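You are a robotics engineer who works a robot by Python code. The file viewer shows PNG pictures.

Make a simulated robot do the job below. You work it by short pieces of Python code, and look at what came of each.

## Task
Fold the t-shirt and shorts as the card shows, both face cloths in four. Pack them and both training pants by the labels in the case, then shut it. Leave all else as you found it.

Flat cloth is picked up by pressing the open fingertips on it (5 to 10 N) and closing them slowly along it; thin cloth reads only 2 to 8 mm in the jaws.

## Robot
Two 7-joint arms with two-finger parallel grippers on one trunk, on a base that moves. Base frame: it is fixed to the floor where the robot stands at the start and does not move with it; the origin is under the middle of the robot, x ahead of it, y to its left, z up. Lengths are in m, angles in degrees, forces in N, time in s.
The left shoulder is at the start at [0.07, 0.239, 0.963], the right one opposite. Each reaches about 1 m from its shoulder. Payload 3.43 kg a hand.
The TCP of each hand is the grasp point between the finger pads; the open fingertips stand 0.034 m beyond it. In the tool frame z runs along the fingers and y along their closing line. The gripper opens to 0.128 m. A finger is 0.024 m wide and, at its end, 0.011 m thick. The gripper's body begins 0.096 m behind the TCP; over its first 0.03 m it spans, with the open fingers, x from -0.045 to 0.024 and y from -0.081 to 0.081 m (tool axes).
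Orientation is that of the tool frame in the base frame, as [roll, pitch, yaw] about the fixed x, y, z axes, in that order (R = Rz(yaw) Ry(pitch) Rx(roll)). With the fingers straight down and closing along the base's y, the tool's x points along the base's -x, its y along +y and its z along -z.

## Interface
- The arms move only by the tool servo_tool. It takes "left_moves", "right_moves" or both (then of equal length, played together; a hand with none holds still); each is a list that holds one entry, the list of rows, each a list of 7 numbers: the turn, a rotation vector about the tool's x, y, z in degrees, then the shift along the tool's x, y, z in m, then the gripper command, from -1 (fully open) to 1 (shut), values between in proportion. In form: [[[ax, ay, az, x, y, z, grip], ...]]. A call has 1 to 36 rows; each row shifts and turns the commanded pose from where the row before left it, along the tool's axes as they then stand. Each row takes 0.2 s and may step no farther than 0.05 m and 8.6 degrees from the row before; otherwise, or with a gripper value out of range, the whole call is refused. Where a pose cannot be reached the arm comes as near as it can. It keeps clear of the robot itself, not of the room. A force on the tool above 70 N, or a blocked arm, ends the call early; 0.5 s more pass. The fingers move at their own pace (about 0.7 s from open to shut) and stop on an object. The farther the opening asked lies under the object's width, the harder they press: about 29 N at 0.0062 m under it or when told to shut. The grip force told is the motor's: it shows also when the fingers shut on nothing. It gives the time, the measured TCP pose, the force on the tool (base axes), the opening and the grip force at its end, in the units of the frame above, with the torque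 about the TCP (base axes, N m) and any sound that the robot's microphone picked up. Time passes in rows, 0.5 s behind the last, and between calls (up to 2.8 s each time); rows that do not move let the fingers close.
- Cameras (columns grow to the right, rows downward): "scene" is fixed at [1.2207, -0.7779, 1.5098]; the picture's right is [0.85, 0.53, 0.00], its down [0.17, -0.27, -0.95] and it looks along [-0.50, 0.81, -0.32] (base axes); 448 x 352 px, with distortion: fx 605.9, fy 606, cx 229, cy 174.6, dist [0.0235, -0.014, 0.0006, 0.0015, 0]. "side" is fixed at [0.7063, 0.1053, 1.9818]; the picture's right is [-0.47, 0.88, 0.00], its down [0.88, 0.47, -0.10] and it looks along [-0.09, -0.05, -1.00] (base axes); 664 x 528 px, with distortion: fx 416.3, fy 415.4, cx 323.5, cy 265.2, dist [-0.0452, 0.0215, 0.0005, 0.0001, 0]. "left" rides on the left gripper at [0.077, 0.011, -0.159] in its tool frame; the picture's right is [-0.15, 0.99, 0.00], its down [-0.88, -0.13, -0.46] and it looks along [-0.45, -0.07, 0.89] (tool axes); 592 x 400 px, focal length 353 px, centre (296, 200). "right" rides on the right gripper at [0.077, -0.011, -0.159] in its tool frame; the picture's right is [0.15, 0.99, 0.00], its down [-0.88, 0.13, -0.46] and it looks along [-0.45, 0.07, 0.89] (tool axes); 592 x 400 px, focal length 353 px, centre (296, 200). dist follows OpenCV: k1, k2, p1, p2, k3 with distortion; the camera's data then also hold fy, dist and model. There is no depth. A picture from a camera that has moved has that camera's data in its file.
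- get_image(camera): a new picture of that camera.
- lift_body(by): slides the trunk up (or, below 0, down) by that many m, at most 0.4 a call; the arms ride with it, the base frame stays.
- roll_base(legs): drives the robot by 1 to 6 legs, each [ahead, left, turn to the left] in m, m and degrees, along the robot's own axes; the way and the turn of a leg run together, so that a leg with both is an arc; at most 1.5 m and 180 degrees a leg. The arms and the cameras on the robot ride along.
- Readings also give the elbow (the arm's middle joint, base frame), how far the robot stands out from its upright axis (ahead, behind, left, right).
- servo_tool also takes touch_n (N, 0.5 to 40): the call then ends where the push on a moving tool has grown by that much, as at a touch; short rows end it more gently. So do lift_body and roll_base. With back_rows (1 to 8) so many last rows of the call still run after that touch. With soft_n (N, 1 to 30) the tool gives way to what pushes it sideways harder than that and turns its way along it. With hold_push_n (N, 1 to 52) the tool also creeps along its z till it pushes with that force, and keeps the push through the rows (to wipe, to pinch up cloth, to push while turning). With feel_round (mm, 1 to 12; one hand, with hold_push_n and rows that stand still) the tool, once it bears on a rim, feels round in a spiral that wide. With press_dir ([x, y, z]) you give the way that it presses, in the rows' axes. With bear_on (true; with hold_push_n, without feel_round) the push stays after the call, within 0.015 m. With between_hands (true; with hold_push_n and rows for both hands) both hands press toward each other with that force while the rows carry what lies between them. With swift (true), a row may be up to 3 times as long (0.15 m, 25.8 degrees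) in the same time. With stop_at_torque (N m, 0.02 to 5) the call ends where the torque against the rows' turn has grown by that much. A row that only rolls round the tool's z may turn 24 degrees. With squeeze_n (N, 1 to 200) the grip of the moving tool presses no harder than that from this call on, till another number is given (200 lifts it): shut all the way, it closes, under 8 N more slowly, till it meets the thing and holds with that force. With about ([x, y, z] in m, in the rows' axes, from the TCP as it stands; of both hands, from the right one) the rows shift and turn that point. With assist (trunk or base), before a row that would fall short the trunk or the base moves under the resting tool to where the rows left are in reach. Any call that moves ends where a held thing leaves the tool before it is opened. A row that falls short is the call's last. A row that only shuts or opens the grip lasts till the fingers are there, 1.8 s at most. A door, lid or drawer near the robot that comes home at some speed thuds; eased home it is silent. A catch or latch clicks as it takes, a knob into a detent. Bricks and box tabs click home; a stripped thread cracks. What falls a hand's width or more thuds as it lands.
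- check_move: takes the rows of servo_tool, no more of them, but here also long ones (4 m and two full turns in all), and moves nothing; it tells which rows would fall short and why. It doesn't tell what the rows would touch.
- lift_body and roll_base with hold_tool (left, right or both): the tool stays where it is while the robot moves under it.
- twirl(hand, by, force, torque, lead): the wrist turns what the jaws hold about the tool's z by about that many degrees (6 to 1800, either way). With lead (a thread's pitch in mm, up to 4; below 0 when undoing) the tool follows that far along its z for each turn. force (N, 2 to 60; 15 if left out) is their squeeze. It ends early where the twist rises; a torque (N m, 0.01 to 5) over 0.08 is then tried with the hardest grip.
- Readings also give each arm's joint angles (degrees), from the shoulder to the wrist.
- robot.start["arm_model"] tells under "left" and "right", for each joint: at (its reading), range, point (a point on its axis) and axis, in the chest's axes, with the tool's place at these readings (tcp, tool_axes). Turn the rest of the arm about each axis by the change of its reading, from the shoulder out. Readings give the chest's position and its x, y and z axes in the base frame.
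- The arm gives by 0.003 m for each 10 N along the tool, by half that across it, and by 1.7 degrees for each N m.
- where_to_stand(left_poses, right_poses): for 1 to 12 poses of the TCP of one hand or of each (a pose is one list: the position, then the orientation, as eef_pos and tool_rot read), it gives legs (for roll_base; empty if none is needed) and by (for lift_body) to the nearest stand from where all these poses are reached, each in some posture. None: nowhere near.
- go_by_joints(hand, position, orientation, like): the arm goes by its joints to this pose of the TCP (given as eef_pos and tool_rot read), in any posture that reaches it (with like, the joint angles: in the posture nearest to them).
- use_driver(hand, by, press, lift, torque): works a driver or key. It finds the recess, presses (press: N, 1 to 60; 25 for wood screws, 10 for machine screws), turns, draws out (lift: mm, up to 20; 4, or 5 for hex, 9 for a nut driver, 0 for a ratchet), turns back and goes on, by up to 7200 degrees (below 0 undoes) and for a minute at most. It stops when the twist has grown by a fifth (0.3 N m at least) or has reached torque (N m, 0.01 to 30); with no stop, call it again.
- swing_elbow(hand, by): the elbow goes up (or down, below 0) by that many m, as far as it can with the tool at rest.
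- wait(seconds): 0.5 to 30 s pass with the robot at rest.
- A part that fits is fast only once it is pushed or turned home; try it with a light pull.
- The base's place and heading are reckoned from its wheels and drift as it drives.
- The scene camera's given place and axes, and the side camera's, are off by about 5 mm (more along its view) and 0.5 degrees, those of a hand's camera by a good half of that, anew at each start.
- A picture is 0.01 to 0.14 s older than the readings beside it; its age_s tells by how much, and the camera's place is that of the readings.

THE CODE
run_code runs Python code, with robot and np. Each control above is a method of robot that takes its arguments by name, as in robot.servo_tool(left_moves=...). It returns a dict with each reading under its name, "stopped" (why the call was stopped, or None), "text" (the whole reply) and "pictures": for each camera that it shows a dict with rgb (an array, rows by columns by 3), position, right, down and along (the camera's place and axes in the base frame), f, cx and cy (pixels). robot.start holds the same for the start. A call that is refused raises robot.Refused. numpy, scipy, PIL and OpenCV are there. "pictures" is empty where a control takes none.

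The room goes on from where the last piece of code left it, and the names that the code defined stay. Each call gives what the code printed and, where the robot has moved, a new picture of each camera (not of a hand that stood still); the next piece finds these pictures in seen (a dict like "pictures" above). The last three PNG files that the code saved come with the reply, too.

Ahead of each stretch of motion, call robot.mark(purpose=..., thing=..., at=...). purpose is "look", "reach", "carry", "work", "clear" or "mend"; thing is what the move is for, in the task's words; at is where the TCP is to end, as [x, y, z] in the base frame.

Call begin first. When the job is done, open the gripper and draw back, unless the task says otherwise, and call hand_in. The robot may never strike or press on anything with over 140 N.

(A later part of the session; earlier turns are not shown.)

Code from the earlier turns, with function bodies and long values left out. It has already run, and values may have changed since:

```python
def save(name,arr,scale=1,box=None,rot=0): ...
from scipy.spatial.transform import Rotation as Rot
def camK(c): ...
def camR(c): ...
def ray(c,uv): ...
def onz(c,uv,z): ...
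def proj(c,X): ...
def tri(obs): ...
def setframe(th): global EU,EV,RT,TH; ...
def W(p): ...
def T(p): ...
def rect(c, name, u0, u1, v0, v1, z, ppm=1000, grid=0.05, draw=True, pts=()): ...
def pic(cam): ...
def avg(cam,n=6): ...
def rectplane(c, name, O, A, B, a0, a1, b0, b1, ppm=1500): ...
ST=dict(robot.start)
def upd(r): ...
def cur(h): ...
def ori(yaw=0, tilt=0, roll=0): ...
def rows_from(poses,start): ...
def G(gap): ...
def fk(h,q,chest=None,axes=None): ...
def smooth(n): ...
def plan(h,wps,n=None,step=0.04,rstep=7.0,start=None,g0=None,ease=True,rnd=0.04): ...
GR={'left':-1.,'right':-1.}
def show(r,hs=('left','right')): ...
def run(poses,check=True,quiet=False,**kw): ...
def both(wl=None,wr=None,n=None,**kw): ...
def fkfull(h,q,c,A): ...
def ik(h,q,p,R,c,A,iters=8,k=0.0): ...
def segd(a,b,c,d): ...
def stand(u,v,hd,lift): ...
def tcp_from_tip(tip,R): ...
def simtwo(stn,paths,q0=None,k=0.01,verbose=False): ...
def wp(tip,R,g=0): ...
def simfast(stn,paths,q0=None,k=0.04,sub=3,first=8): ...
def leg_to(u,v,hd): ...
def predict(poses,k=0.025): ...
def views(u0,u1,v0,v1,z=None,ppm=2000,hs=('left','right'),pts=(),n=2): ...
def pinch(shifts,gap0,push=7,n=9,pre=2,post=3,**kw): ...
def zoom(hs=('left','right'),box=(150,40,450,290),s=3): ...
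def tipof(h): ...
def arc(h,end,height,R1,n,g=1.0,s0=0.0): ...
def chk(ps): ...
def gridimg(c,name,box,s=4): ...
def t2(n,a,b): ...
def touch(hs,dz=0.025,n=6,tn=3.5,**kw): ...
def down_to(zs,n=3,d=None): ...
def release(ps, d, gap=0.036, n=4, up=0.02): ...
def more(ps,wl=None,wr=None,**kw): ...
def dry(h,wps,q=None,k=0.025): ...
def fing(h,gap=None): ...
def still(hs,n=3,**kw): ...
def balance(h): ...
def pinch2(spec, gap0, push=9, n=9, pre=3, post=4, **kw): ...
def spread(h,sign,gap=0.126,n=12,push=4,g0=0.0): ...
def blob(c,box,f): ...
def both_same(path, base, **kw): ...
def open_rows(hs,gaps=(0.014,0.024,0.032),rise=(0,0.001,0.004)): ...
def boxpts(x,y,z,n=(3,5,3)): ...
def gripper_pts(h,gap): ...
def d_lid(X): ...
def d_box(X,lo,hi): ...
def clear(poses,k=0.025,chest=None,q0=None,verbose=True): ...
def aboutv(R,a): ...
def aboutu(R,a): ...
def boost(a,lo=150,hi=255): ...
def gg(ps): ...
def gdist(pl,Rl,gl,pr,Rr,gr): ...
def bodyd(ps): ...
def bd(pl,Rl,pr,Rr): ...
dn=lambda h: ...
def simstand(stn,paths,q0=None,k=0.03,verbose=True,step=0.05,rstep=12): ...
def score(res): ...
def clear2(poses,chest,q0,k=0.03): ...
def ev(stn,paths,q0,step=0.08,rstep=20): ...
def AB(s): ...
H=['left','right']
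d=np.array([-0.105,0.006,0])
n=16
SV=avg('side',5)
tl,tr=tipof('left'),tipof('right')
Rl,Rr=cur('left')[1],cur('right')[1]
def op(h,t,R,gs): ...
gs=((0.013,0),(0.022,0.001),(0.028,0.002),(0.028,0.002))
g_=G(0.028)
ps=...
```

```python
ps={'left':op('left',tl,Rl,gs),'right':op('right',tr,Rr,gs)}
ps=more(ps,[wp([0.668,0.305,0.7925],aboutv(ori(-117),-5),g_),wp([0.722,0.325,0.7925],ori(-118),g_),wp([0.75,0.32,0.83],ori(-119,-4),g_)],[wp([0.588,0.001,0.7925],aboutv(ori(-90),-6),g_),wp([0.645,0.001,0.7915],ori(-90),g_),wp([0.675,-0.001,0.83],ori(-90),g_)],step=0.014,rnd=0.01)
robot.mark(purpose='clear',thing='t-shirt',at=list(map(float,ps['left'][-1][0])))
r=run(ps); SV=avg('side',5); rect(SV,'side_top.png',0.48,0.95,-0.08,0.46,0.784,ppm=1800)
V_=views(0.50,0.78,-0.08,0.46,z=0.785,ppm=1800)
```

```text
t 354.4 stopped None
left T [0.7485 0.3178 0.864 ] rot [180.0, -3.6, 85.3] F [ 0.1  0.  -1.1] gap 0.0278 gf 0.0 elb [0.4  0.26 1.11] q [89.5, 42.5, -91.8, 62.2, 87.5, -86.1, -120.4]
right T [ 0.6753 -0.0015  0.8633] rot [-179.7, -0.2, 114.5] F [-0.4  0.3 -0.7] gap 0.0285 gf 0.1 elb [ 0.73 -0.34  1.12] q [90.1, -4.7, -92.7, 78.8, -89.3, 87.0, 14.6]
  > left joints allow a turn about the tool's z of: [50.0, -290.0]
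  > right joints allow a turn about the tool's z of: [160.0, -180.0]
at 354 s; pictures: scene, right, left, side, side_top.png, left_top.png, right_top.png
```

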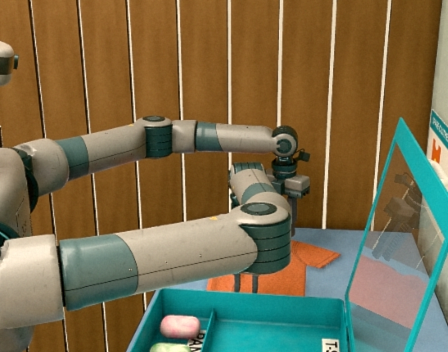

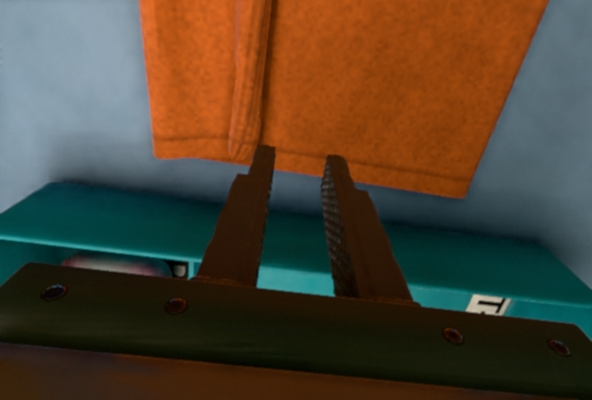

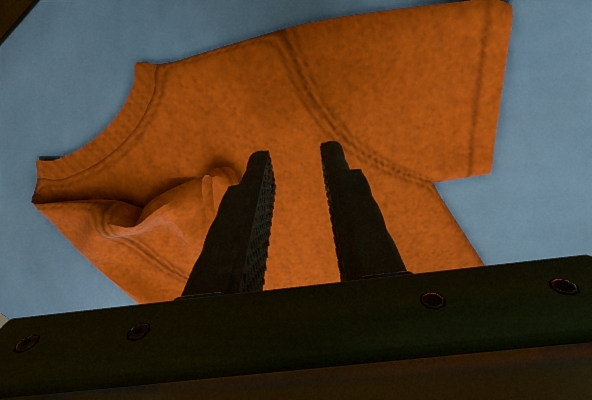

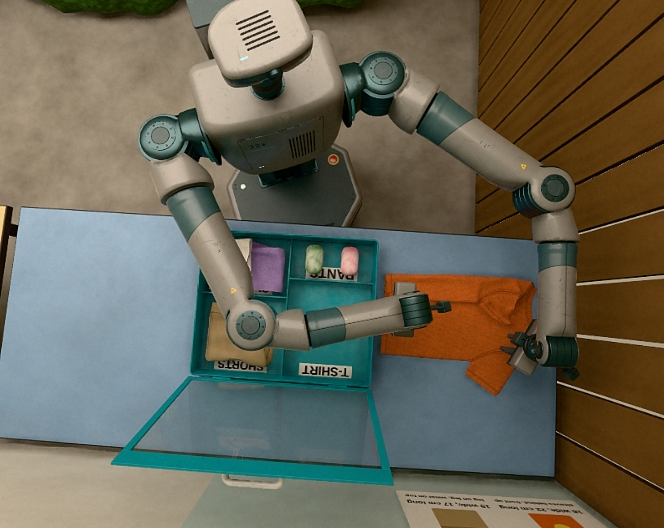

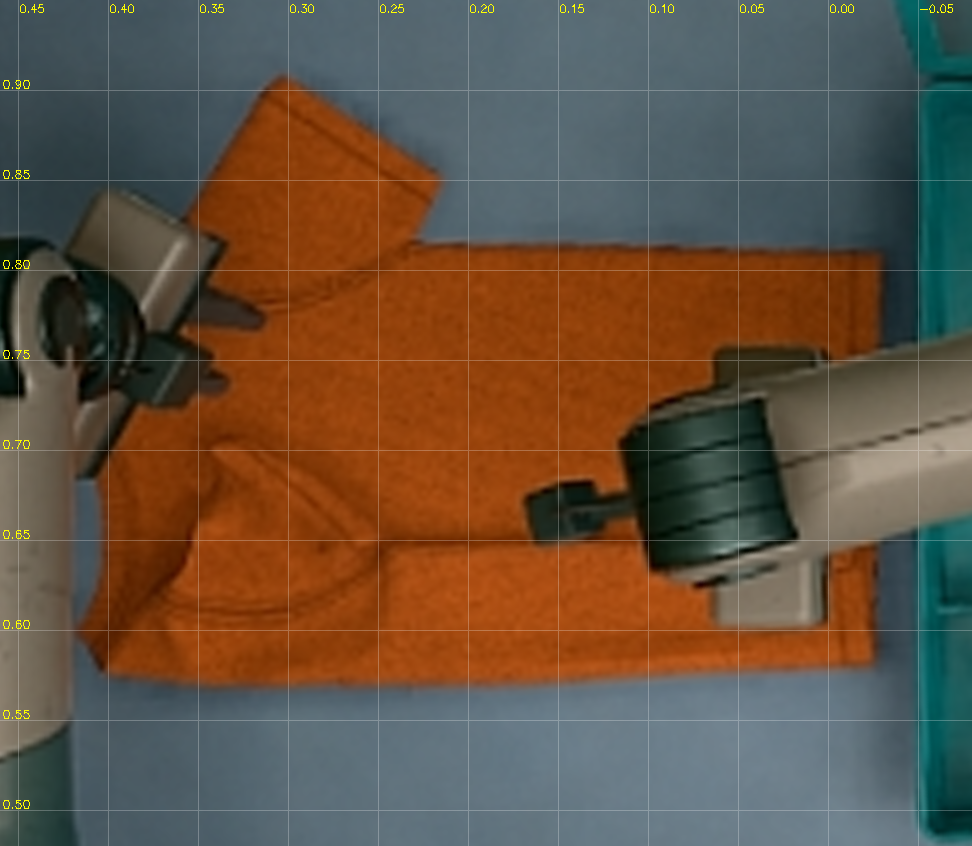

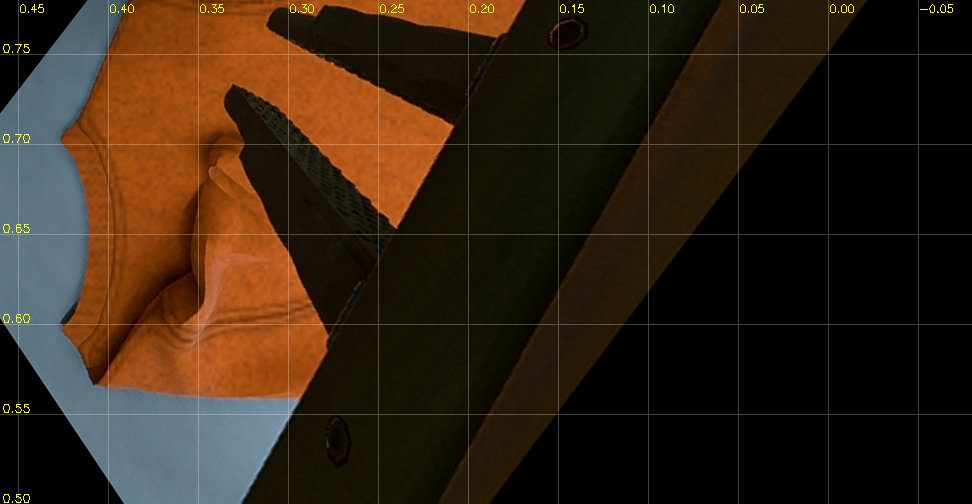

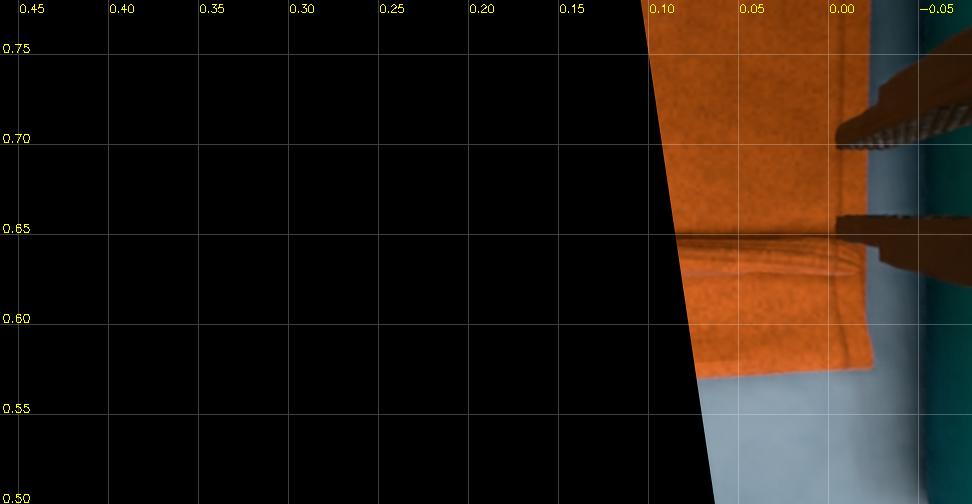

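```python
ps=both([wp([0.862,0.286,0.825],ori(-122,-15),G(0.03))],[wp([0.785,-0.004,0.825],ori(-90),G(0.026))],step=0.025)
clear(ps); gg(ps)
robot.mark(purpose='reach',thing='t-shirt',at=list(map(float,ps['left'][-1][0])))
r=run(ps)
LV=avg('left',2); rect(LV,'left_top.png',0.74,0.94,0.18,0.42,0.782,ppm=2800,grid=0.025,pts=fing('left'))
RV=avg('right',2); rect(RV,'right_top.png',0.68,0.86,-0.08,0.12,0.782,ppm=3000,grid=0.025,pts=fing('right'))
SV=avg('side',5); rect(SV,'side_top.png',0.48,0.95,-0.08,0.46,0.784,ppm=1800)
```

```text
left {'wallL': (0.08, 'hand', 0)} [  88   28  -91   50   76  -80 -120] elb [0.49 0.2  1.1 ]
right {'lid': (0.048, 'hand', 5), 'case': (0.039, 'hand', 5)} [ 91  -5 -95  60 -87  86  -4] elb [ 0.73 -0.34  1.12]
grippers apart 0.098 at row 5, end 0.098
t 356.3 stopped None
left T [0.8579 0.2786 0.8584] rot [179.9, -15.0, 82.7] F [ 0.2 -0.4 -1.2] gap 0.0307 gf 0.0 elb [0.49 0.2  1.11] q [89.8, 28.5, -94.9, 50.5, 79.9, -78.3, -119.1]
right T [ 0.7849 -0.0048  0.8596] rot [179.9, -0.2, 114.5] F [-0.3  0.  -0.4] gap 0.0255 gf 0.1 elb [ 0.73 -0.34  1.11] q [89.8, -4.3, -92.7, 61.1, -89.1, 87.2, -3.5]
  > left joints allow a turn about the tool's z of: [50.0, -290.0]
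  > right joints allow a turn about the tool's z of: [170.0, -160.0]
at 356 s; pictures: scene, right, left, side, left_top.png, right_top.png, side_top.png
```

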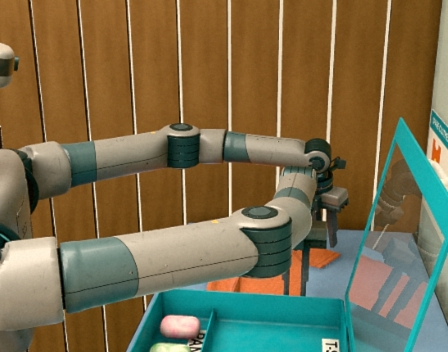

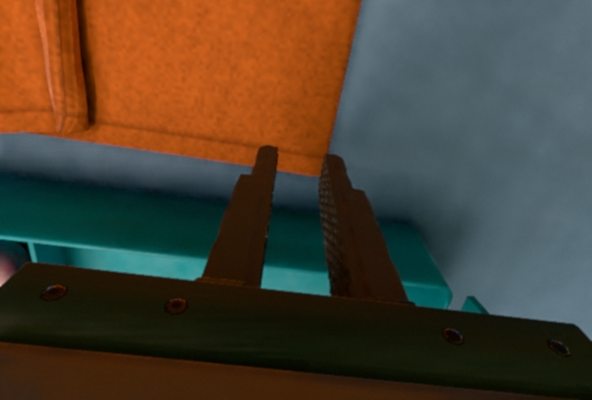

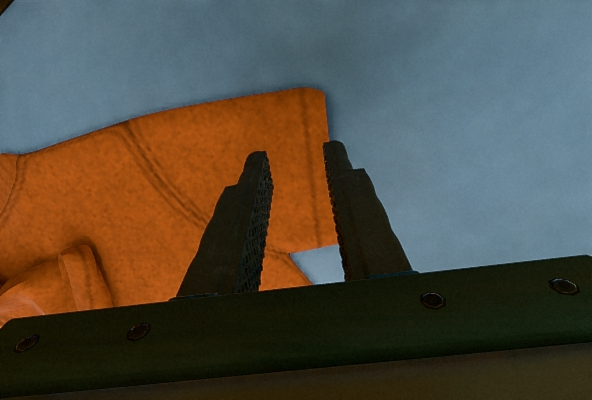

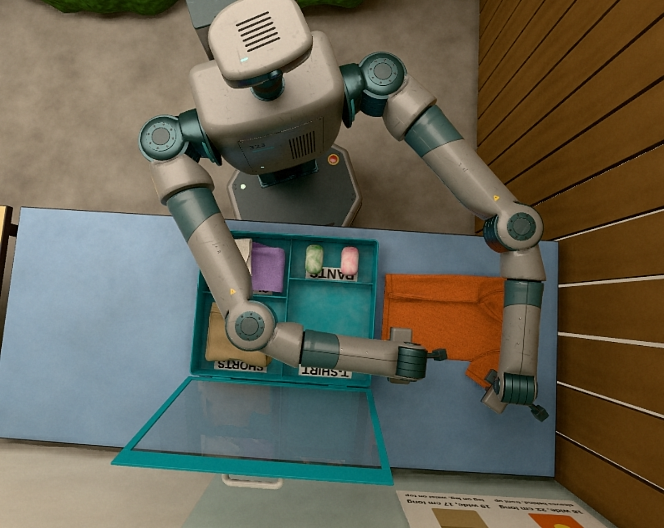

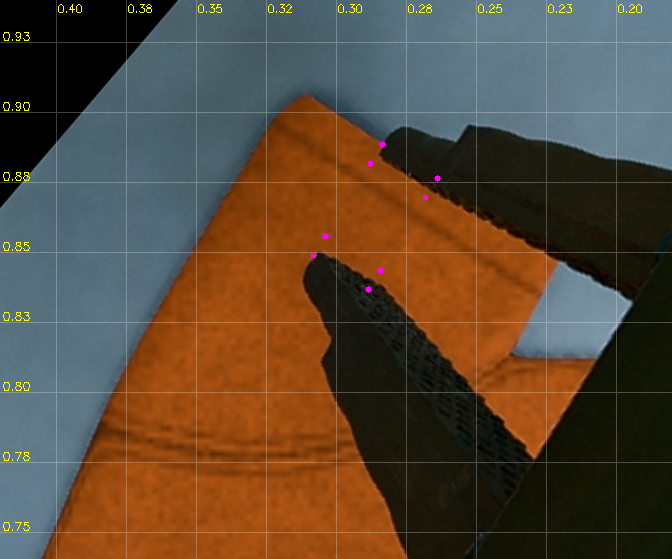

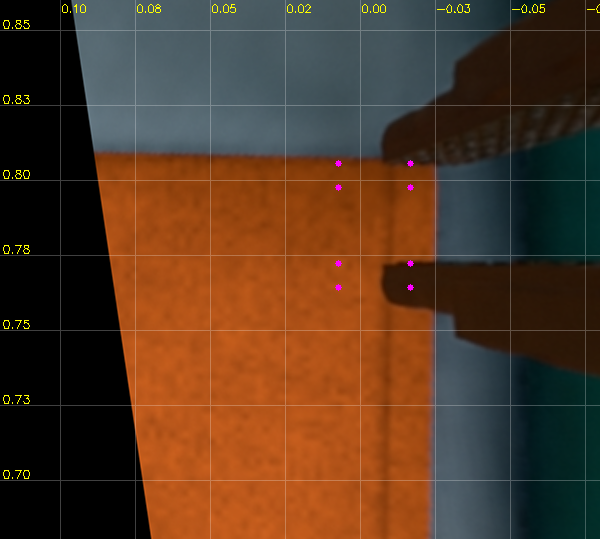

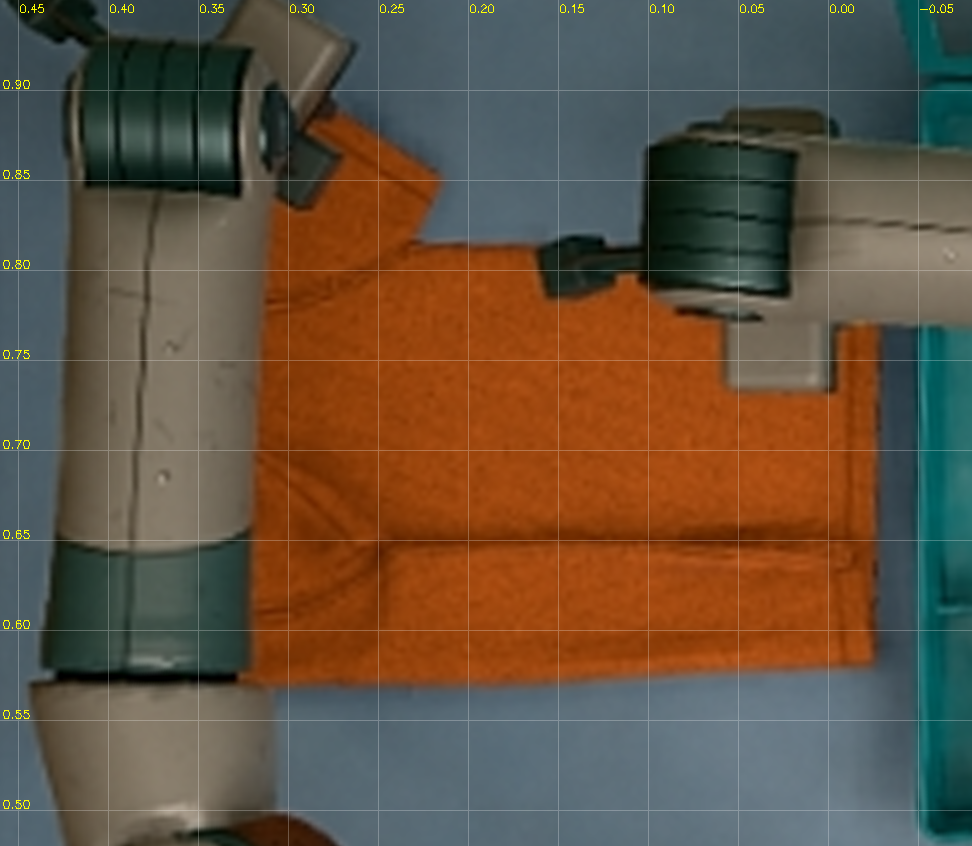

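```python
ps=both([wp([0.863,0.286,0.7895],ori(-122,-15),G(0.03))],[wp([0.788,-0.004,0.7865],ori(-90,0,0.3),G(0.026))],n=4)
r=run(ps,quiet=True)
r=still(H,4,hold_push_n=7); bl=balance('left'); br=balance('right')
robot.mark(purpose='work',thing='t-shirt',at=list(map(float,cur('left')[0])))
ps={}
for h,b,g0 in(('left',bl,0.03),('right',br,0.026)):
    p,R=cur(h); R2=R*Rot.from_euler('x',-0.6*np.clip(b,-1,1),degrees=True)
    ps[h]=[(p,R2,G(g0))]*2+[(p,R2,G(g0*(1-i/6))) for i in range(1,7)]+[(p,R2,1.0)]*4
r=run(ps,hold_push_n=8)
zoom(box=(180,60,420,260),s=3)
SV=avg('side',5); rect(SV,'side_top.png',0.48,0.95,-0.08,0.46,0.784,ppm=1800)
```

```text
left F tool [ 0.6 -0.3 -7.2] load centre y 0.0002 of +-0.0181, x -0.0088 tool y in table [ 0.846 -0.534  0.003] z 0.8181
right F tool [ 0.4  1.3 -8.8] load centre y -0.0252 of +-0.0166, x -0.0049 tool y in table [1.   0.   0.01] z 0.8165
t 361.1 stopped stopped in row 6 (right hand): the held thing left the tool; the commanded pose is now the measured one
left T [0.8609 0.2803 0.8184] rot [179.6, -15.0, 82.3] F [-0.5 -1.6  2.7] gap 0.0081 gf 0.8 elb [0.49 0.19 1.08] q [86.2, 27.4, -94.1, 47.8, 78.6, -75.1, -120.5]
right T [ 0.7883 -0.0029  0.8169] rot [-179.5, 0.0, 114.3] F [-0.2 -0.1  2.1] gap 0.0067 gf 1.8 elb [ 0.72 -0.33  1.08] q [86.4, -5.3, -94.3, 58.1, -90.6, 84.7, -5.3]
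  > left joints allow a turn about the tool's z of: [50.0, -300.0]
  > right joints allow a turn about the tool's z of: [170.0, -160.0]
  > stopped in row 6 (right hand): the held thing left the tool; the commanded pose is now the measured one
at 361 s; pictures: scene, right, left, side, zoom.png, side_top.png
```

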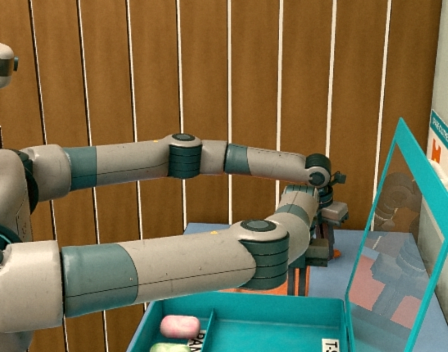

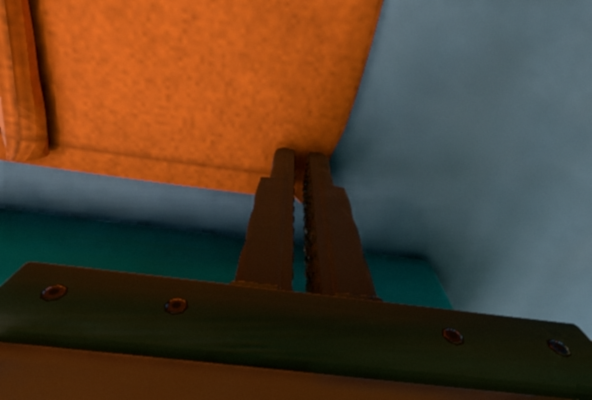

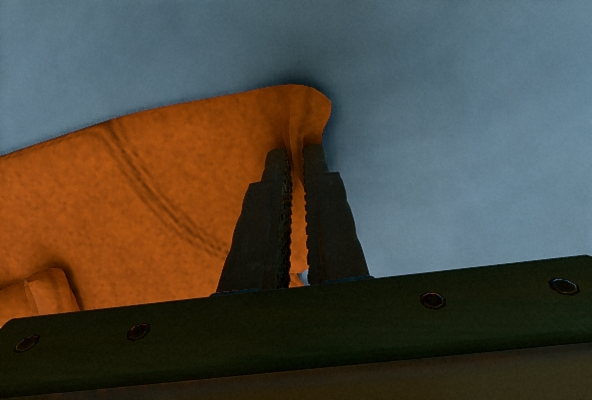

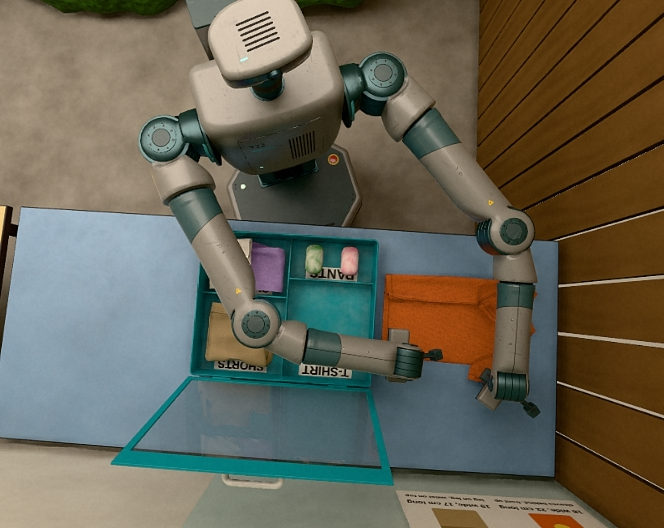

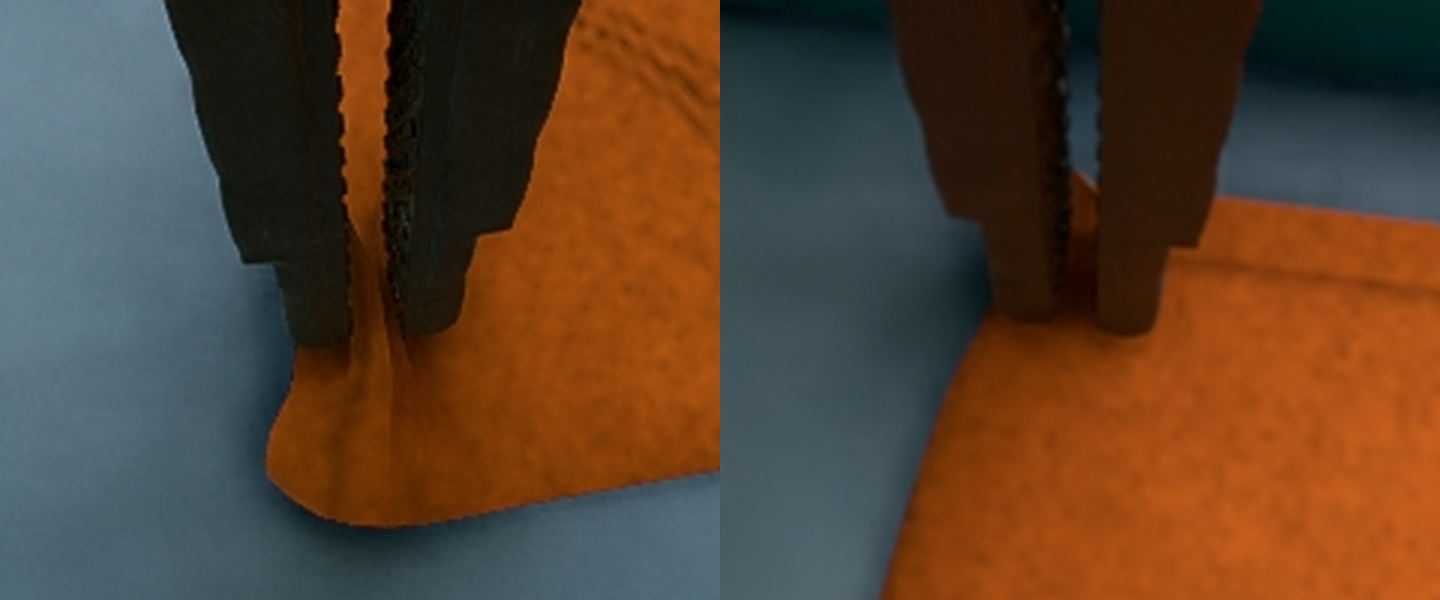

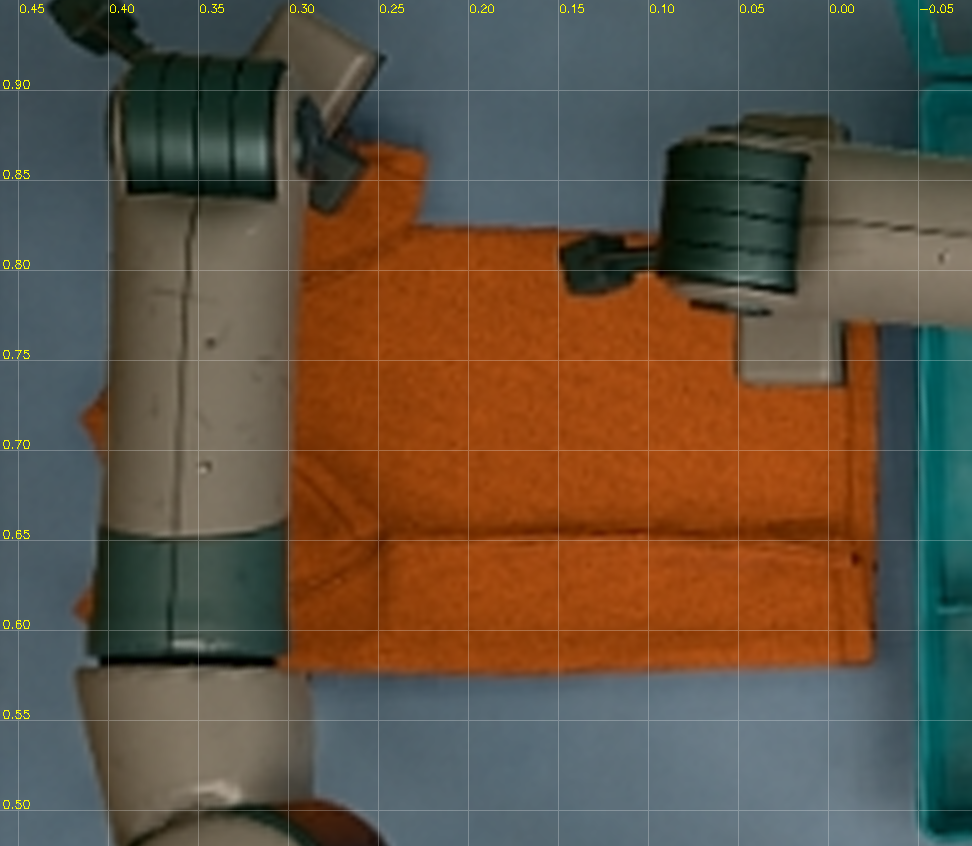

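```python
ps={h:[(cur(h)[0],cur(h)[1],GR[h] if False else G(ST[h+'_finger_gap']-0.001))]*2+[(cur(h)[0],cur(h)[1],1.0)]*4 for h in H}
r=run(ps,hold_push_n=8)
zoom(box=(220,100,380,230),s=4.5)
```

```text
t 362.8 stopped None
left T [0.861  0.2802 0.8181] rot [179.6, -15.3, 82.3] F [ 0.  -1.1  7.3] gap 0.0037 gf 29.1 elb [0.49 0.19 1.08] q [86.1, 27.4, -94.0, 47.8, 78.3, -74.9, -120.3]
right T [ 0.7877 -0.0031  0.8165] rot [-179.5, -0.1, 114.3] F [-1.3  0.1  9. ] gap 0.0022 gf 28.8 elb [ 0.72 -0.33  1.08] q [86.3, -5.3, -94.2, 57.9, -90.6, 84.6, -5.4]
  > left joints allow a turn about the tool's z of: [50.0, -300.0]
  > right joints allow a turn about the tool's z of: [170.0, -160.0]
at 364 s; pictures: scene, right, left, side, zoom.png
```

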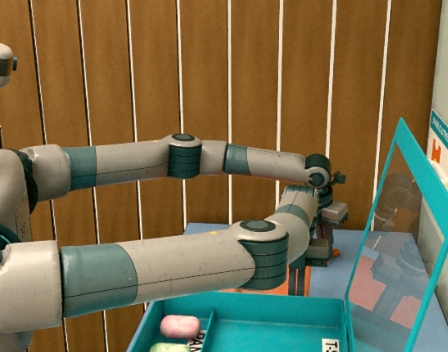

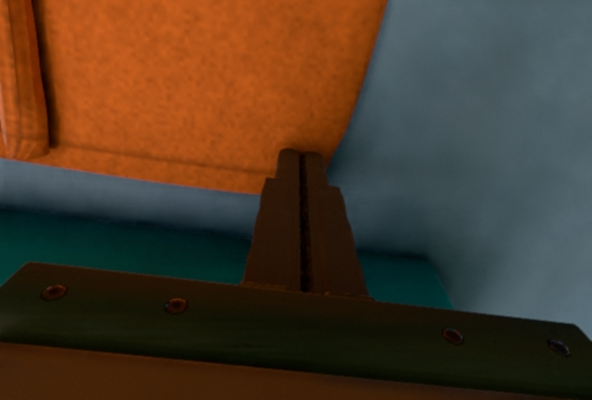

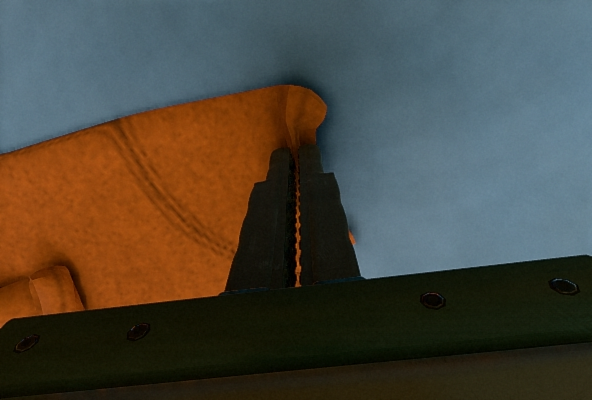

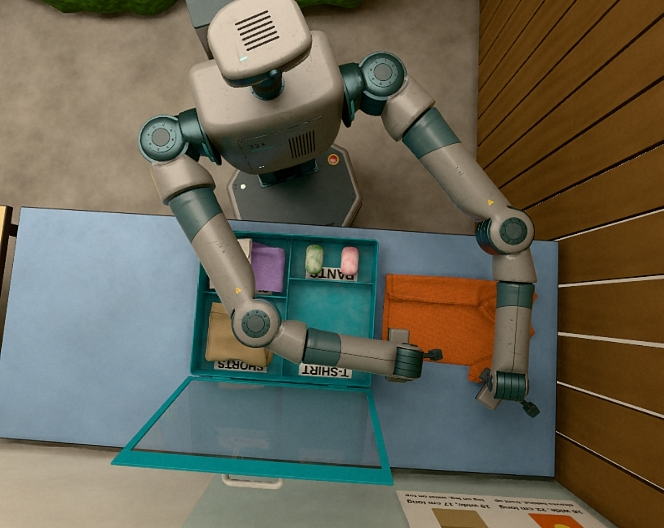

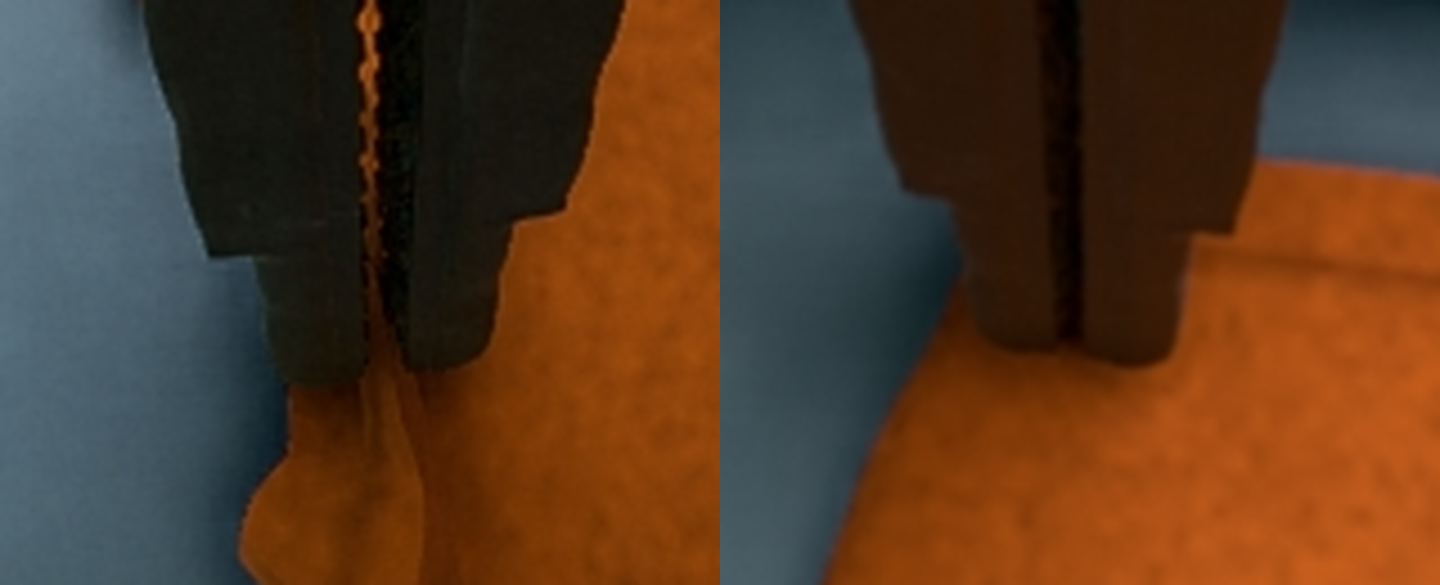

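```python
n=16
psB={'left':arc('left',[0.648,0.290,0.806],0.092,aboutv(ori(-62,-10),18),n),'right':arc('right',[0.722,-0.002,0.795],0.028,aboutv(ori(-90),25),n)}
clear(psB); gg(psB); predict(psB); print(chk(psB))
robot.mark(purpose='work',thing='t-shirt',at=list(map(float,psB['left'][-1][0])))
r=run({h:v[:6] for h,v in psB.items()})
zoom(box=(130,20,470,260),s=2.2)
```

```text
left {} [ 80  63 -83 101  72 -79 -42] elb [0.26 0.32 1.08]
right {'lid': (0.04, 'hand', 0), 'case': (0.04, 'hand', 3)} [  95  -10 -108   85 -106   83   29] elb [ 0.71 -0.31  1.14]
grippers apart 0.095 at row 1, end 0.099
left n 16 elbow min [0.26 0.19 1.08] max [0.49 0.32 1.12] wrist max [0.82 0.25 1.15] err 0.000 lim 0.76 q [ 80.  63. -83. 101.  72. -79. -42.]
right n 16 elbow min [ 0.71 -0.34  1.09] max [ 0.73 -0.31  1.14] wrist max [ 0.79 -0.    1.08] err 0.000 lim 0.84 q [  95.  -10. -108.   85. -106.   83.   29.]
arms apart 0.23
every row is in reach
t 366.6 stopped None
left T [0.7994 0.2827 0.8997] rot [174.1, -13.0, 100.5] F [ 0.6  0.3 -1.5] gap 0.0033 gf 28.9 elb [0.42 0.25 1.13] q [93.1, 39.5, -92.8, 68.5, 80.1, -82.7, -96.0]
right T [ 0.7659 -0.0028  0.8395] rot [173.3, 0.1, 114.4] F [-0.3  0.3 -0.1] gap 0.0019 gf 27.8 elb [ 0.73 -0.34  1.11] q [89.9, -4.4, -96.1, 69.0, -94.7, 84.9, 5.1]
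  > left joints allow a turn about the tool's z of: [70.0, -270.0]
  > right joints allow a turn about the tool's z of: [170.0, -170.0]
at 367 s; pictures: scene, right, left, side, zoom.png
```

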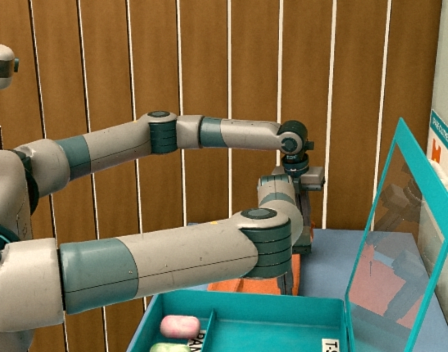

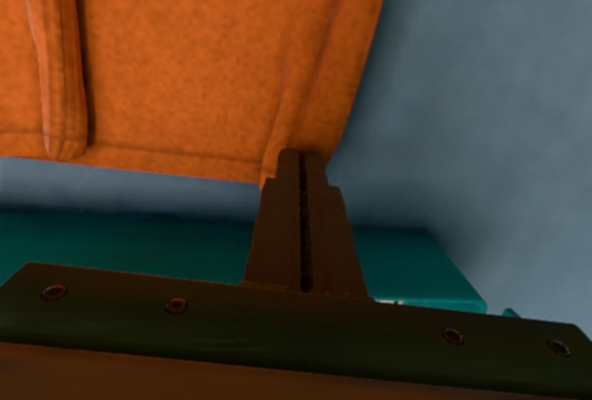

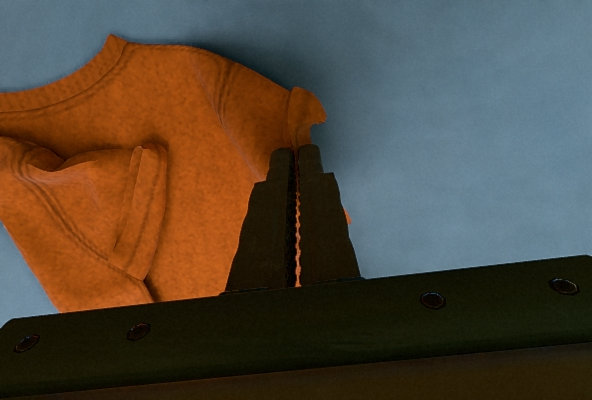

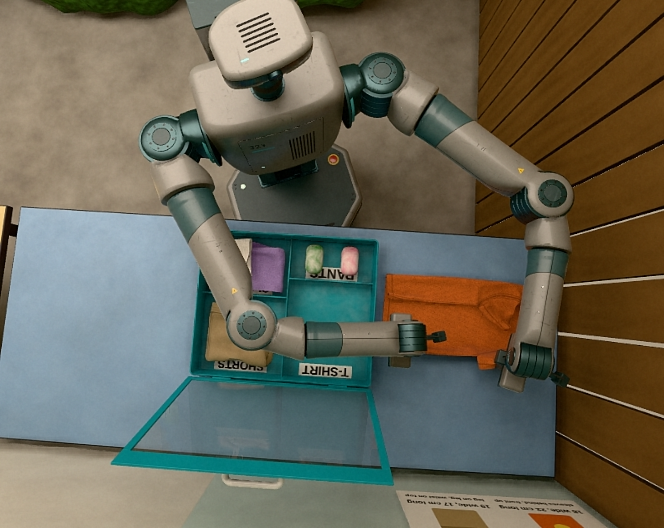

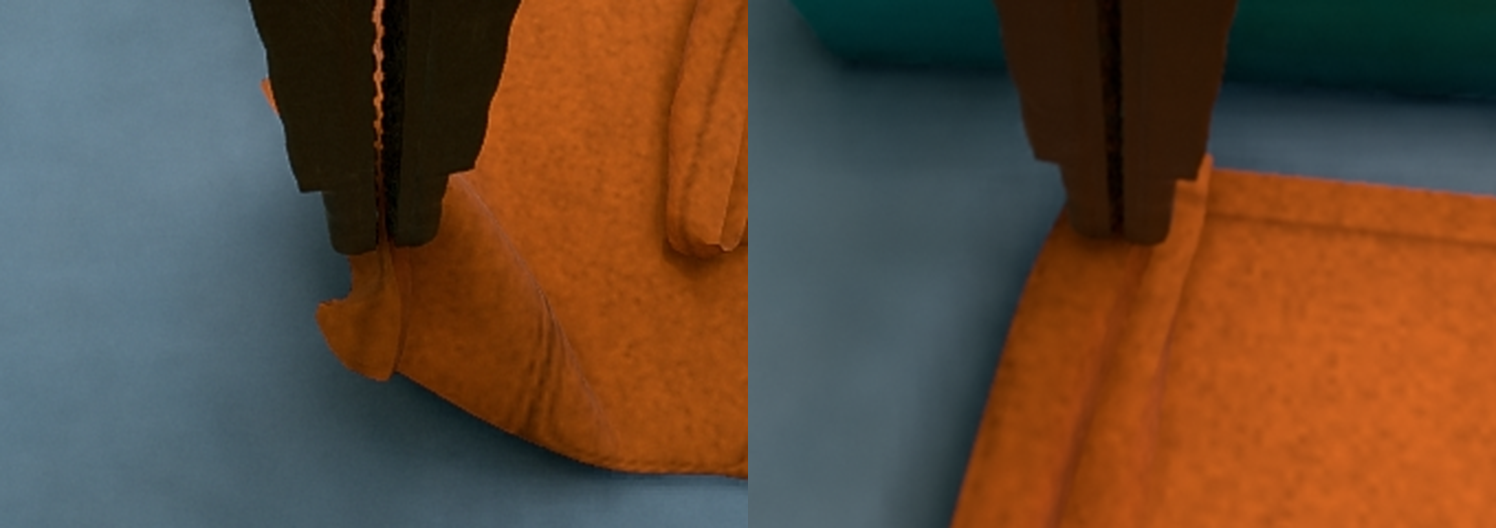

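```python
rest={'left':psB['left'][6:],'right':plan('right',[wp([0.752,-0.002,0.819],aboutv(ori(-90),18),1),wp([0.73,-0.002,0.811],aboutv(ori(-90),30),1),wp([0.718,-0.002,0.797],aboutv(ori(-90),35),1)],n=10,ease=False,rnd=0.015)}
clear(rest); gg(rest)
r=run(rest); SV=avg('side',5); rect(SV,'side_top.png',0.50,0.86,-0.08,0.46,0.785,ppm=1800)
V_=views(0.54,0.84,-0.08,0.46,z=0.785,ppm=1800)
```

```text
left {} [ 83  64 -87 102  73 -77 -42] elb [0.26 0.32 1.08]
right {'lid': (0.086, 'hand', 0), 'case': (0.031, 'hand', 9)} [  96  -13 -111   89 -113   88   37] elb [ 0.69 -0.29  1.14]
grippers apart 0.091 at row 9, end 0.091
t 369.3 stopped None
left T [0.6403 0.2846 0.8384] rot [164.1, -1.2, 143.9] F [ 0.4 -0.5  0.1] gap 0.0033 gf 28.8 elb [0.25 0.32 1.09] q [84.7, 63.7, -90.1, 102.0, 73.8, -75.9, -41.3]
right T [ 0.6981 -0.0022  0.8253] rot [145.0, -0.3, 114.6] F [0.4 2.7 0.1] gap 0.0019 gf 28.0 elb [ 0.7  -0.29  1.13] q [93.6, -12.1, -108.8, 89.3, -115.7, 90.2, 36.3]
  > left joints allow a turn about the tool's z of: [130.0, -210.0]
  > right joints allow a turn about the tool's z of: [160.0, -210.0]
at 369 s; pictures: scene, right, left, side, side_top.png, left_top.png, right_top.png
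```

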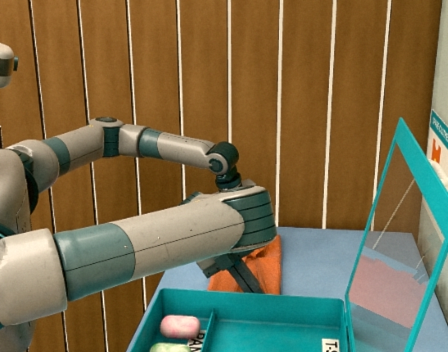

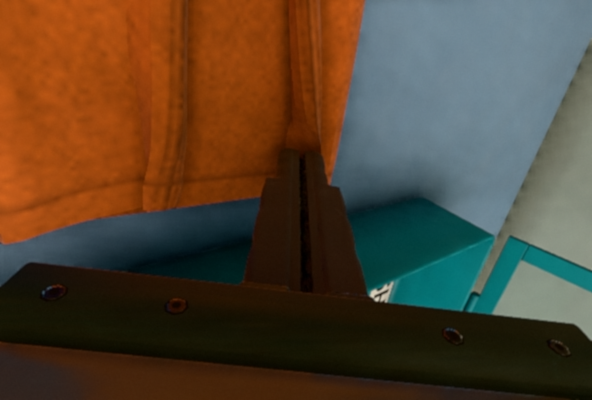

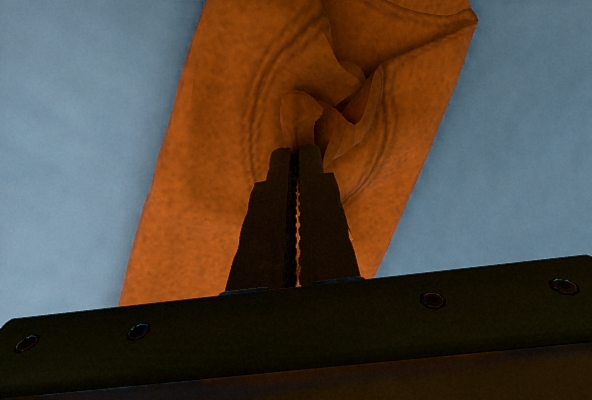

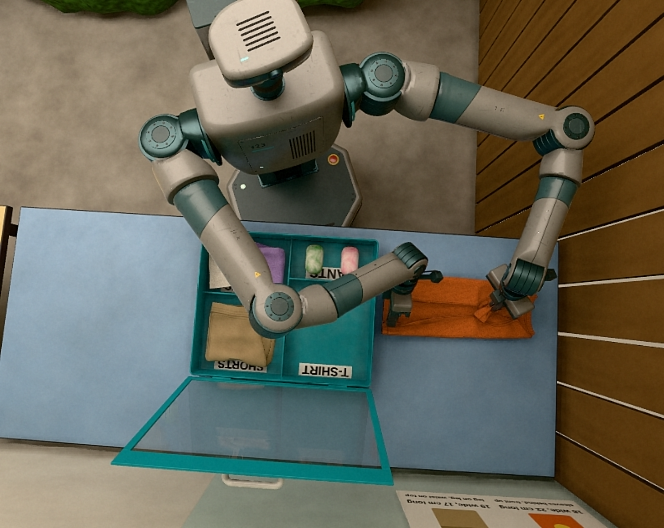

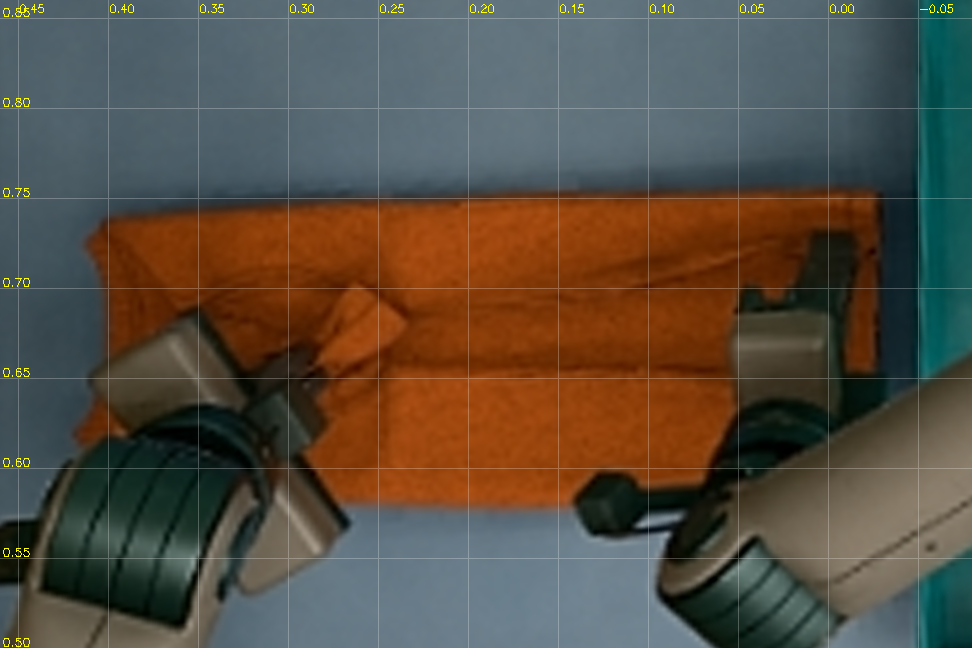

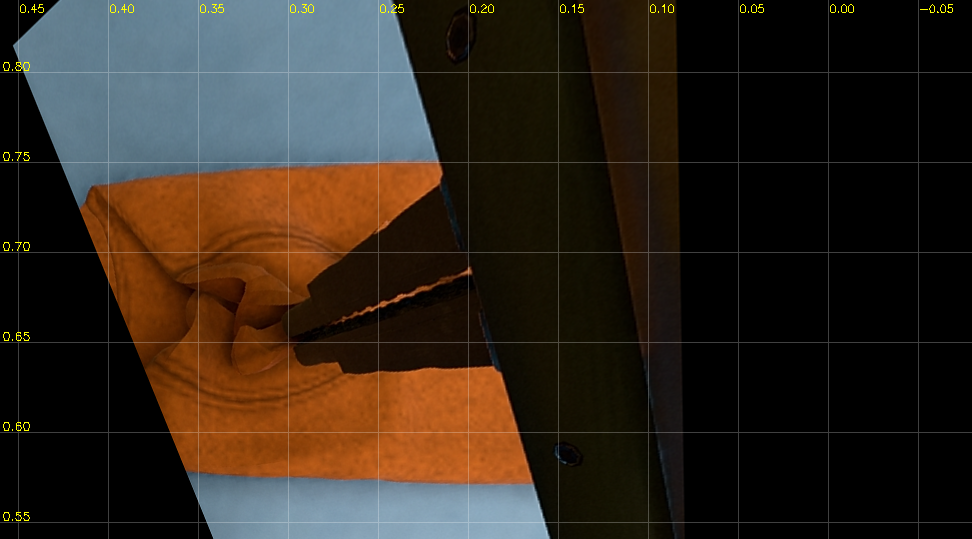

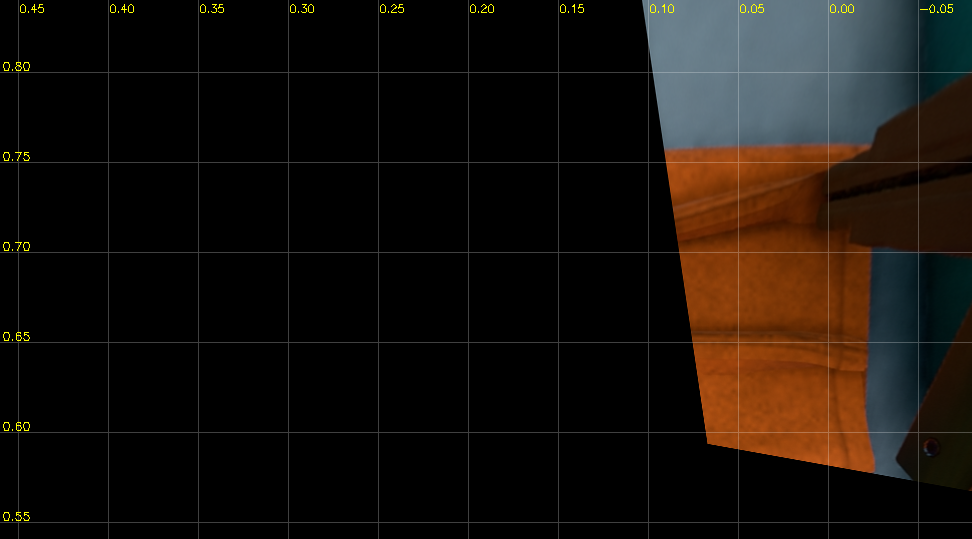

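```python
tl,tr=tipof('left'),tipof('right'); Rl,Rr=cur('left')[1],cur('right')[1]
ps={'left':op('left',tl+[0,0,-0.003],Rl,((0.013,0),(0.024,0.001),(0.034,0.003),(0.036,0.006))),'right':op('right',tr,Rr,((0.013,0.001),(0.02,0.003),(0.024,0.005),(0.024,0.008)))}
ps=more(ps,[wp(tl+[-0.012,0,0.04],Rl,G(0.036)),wp([0.60,0.30,0.885],ori(-40,5),G(0.04))],[wp(tr+[-0.012,0,0.035],Rr,G(0.024)),wp([0.725,0.02,0.885],ori(-105),G(0.04))],step=0.022)
clear(ps); gg(ps)
robot.mark(purpose='clear',thing='t-shirt',at=list(map(float,ps['left'][-1][0])))
r=run(ps); SV=avg('side',5); rect(SV,'side_top.png',0.50,0.86,-0.08,0.46,0.785,ppm=1800)
LV=avg('left',3); RV=avg('right',3); CV=avg('scene',4)
im=np.clip(LV['rgb'].astype(float)*1.6,0,255).astype(np.uint8); save('l.png',im,2,rot=180); save('sc.png',CV['rgb'],5,box=(190,215,320,305))
```

```text
left {'wallL': (0.075, 'hand', 11)} [ 88  65 -81  92  92 -93 -33] elb [0.25 0.32 1.11]
right {'case': (0.031, 'hand', 0)} [ 96  -8 -93  65 -83  89  19] elb [ 0.71 -0.32  1.16]
grippers apart 0.092 at row 6, end 0.171
t 372.5 stopped None
left T [0.5975 0.3019 0.9186] rot [180.0, 5.3, 164.7] F [ 1.5 -0.5 -1.1] gap 0.0403 gf 0.1 elb [0.24 0.32 1.12] q [90.4, 65.4, -84.8, 92.8, 93.3, -91.0, -33.3]
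right T [0.7245 0.0205 0.9185] rot [179.9, -0.1, 99.3] F [-0.6 -0.1 -0.4] gap 0.0403 gf 0.0 elb [ 0.72 -0.32  1.14] q [92.9, -7.7, -88.3, 65.6, -88.2, 92.3, 19.6]
  > left joints allow a turn about the tool's z of: [130.0, -200.0]
  > right joints allow a turn about the tool's z of: [150.0, -190.0]
at 372 s; pictures: scene, right, left, side, side_top.png, l.png, sc.png
```

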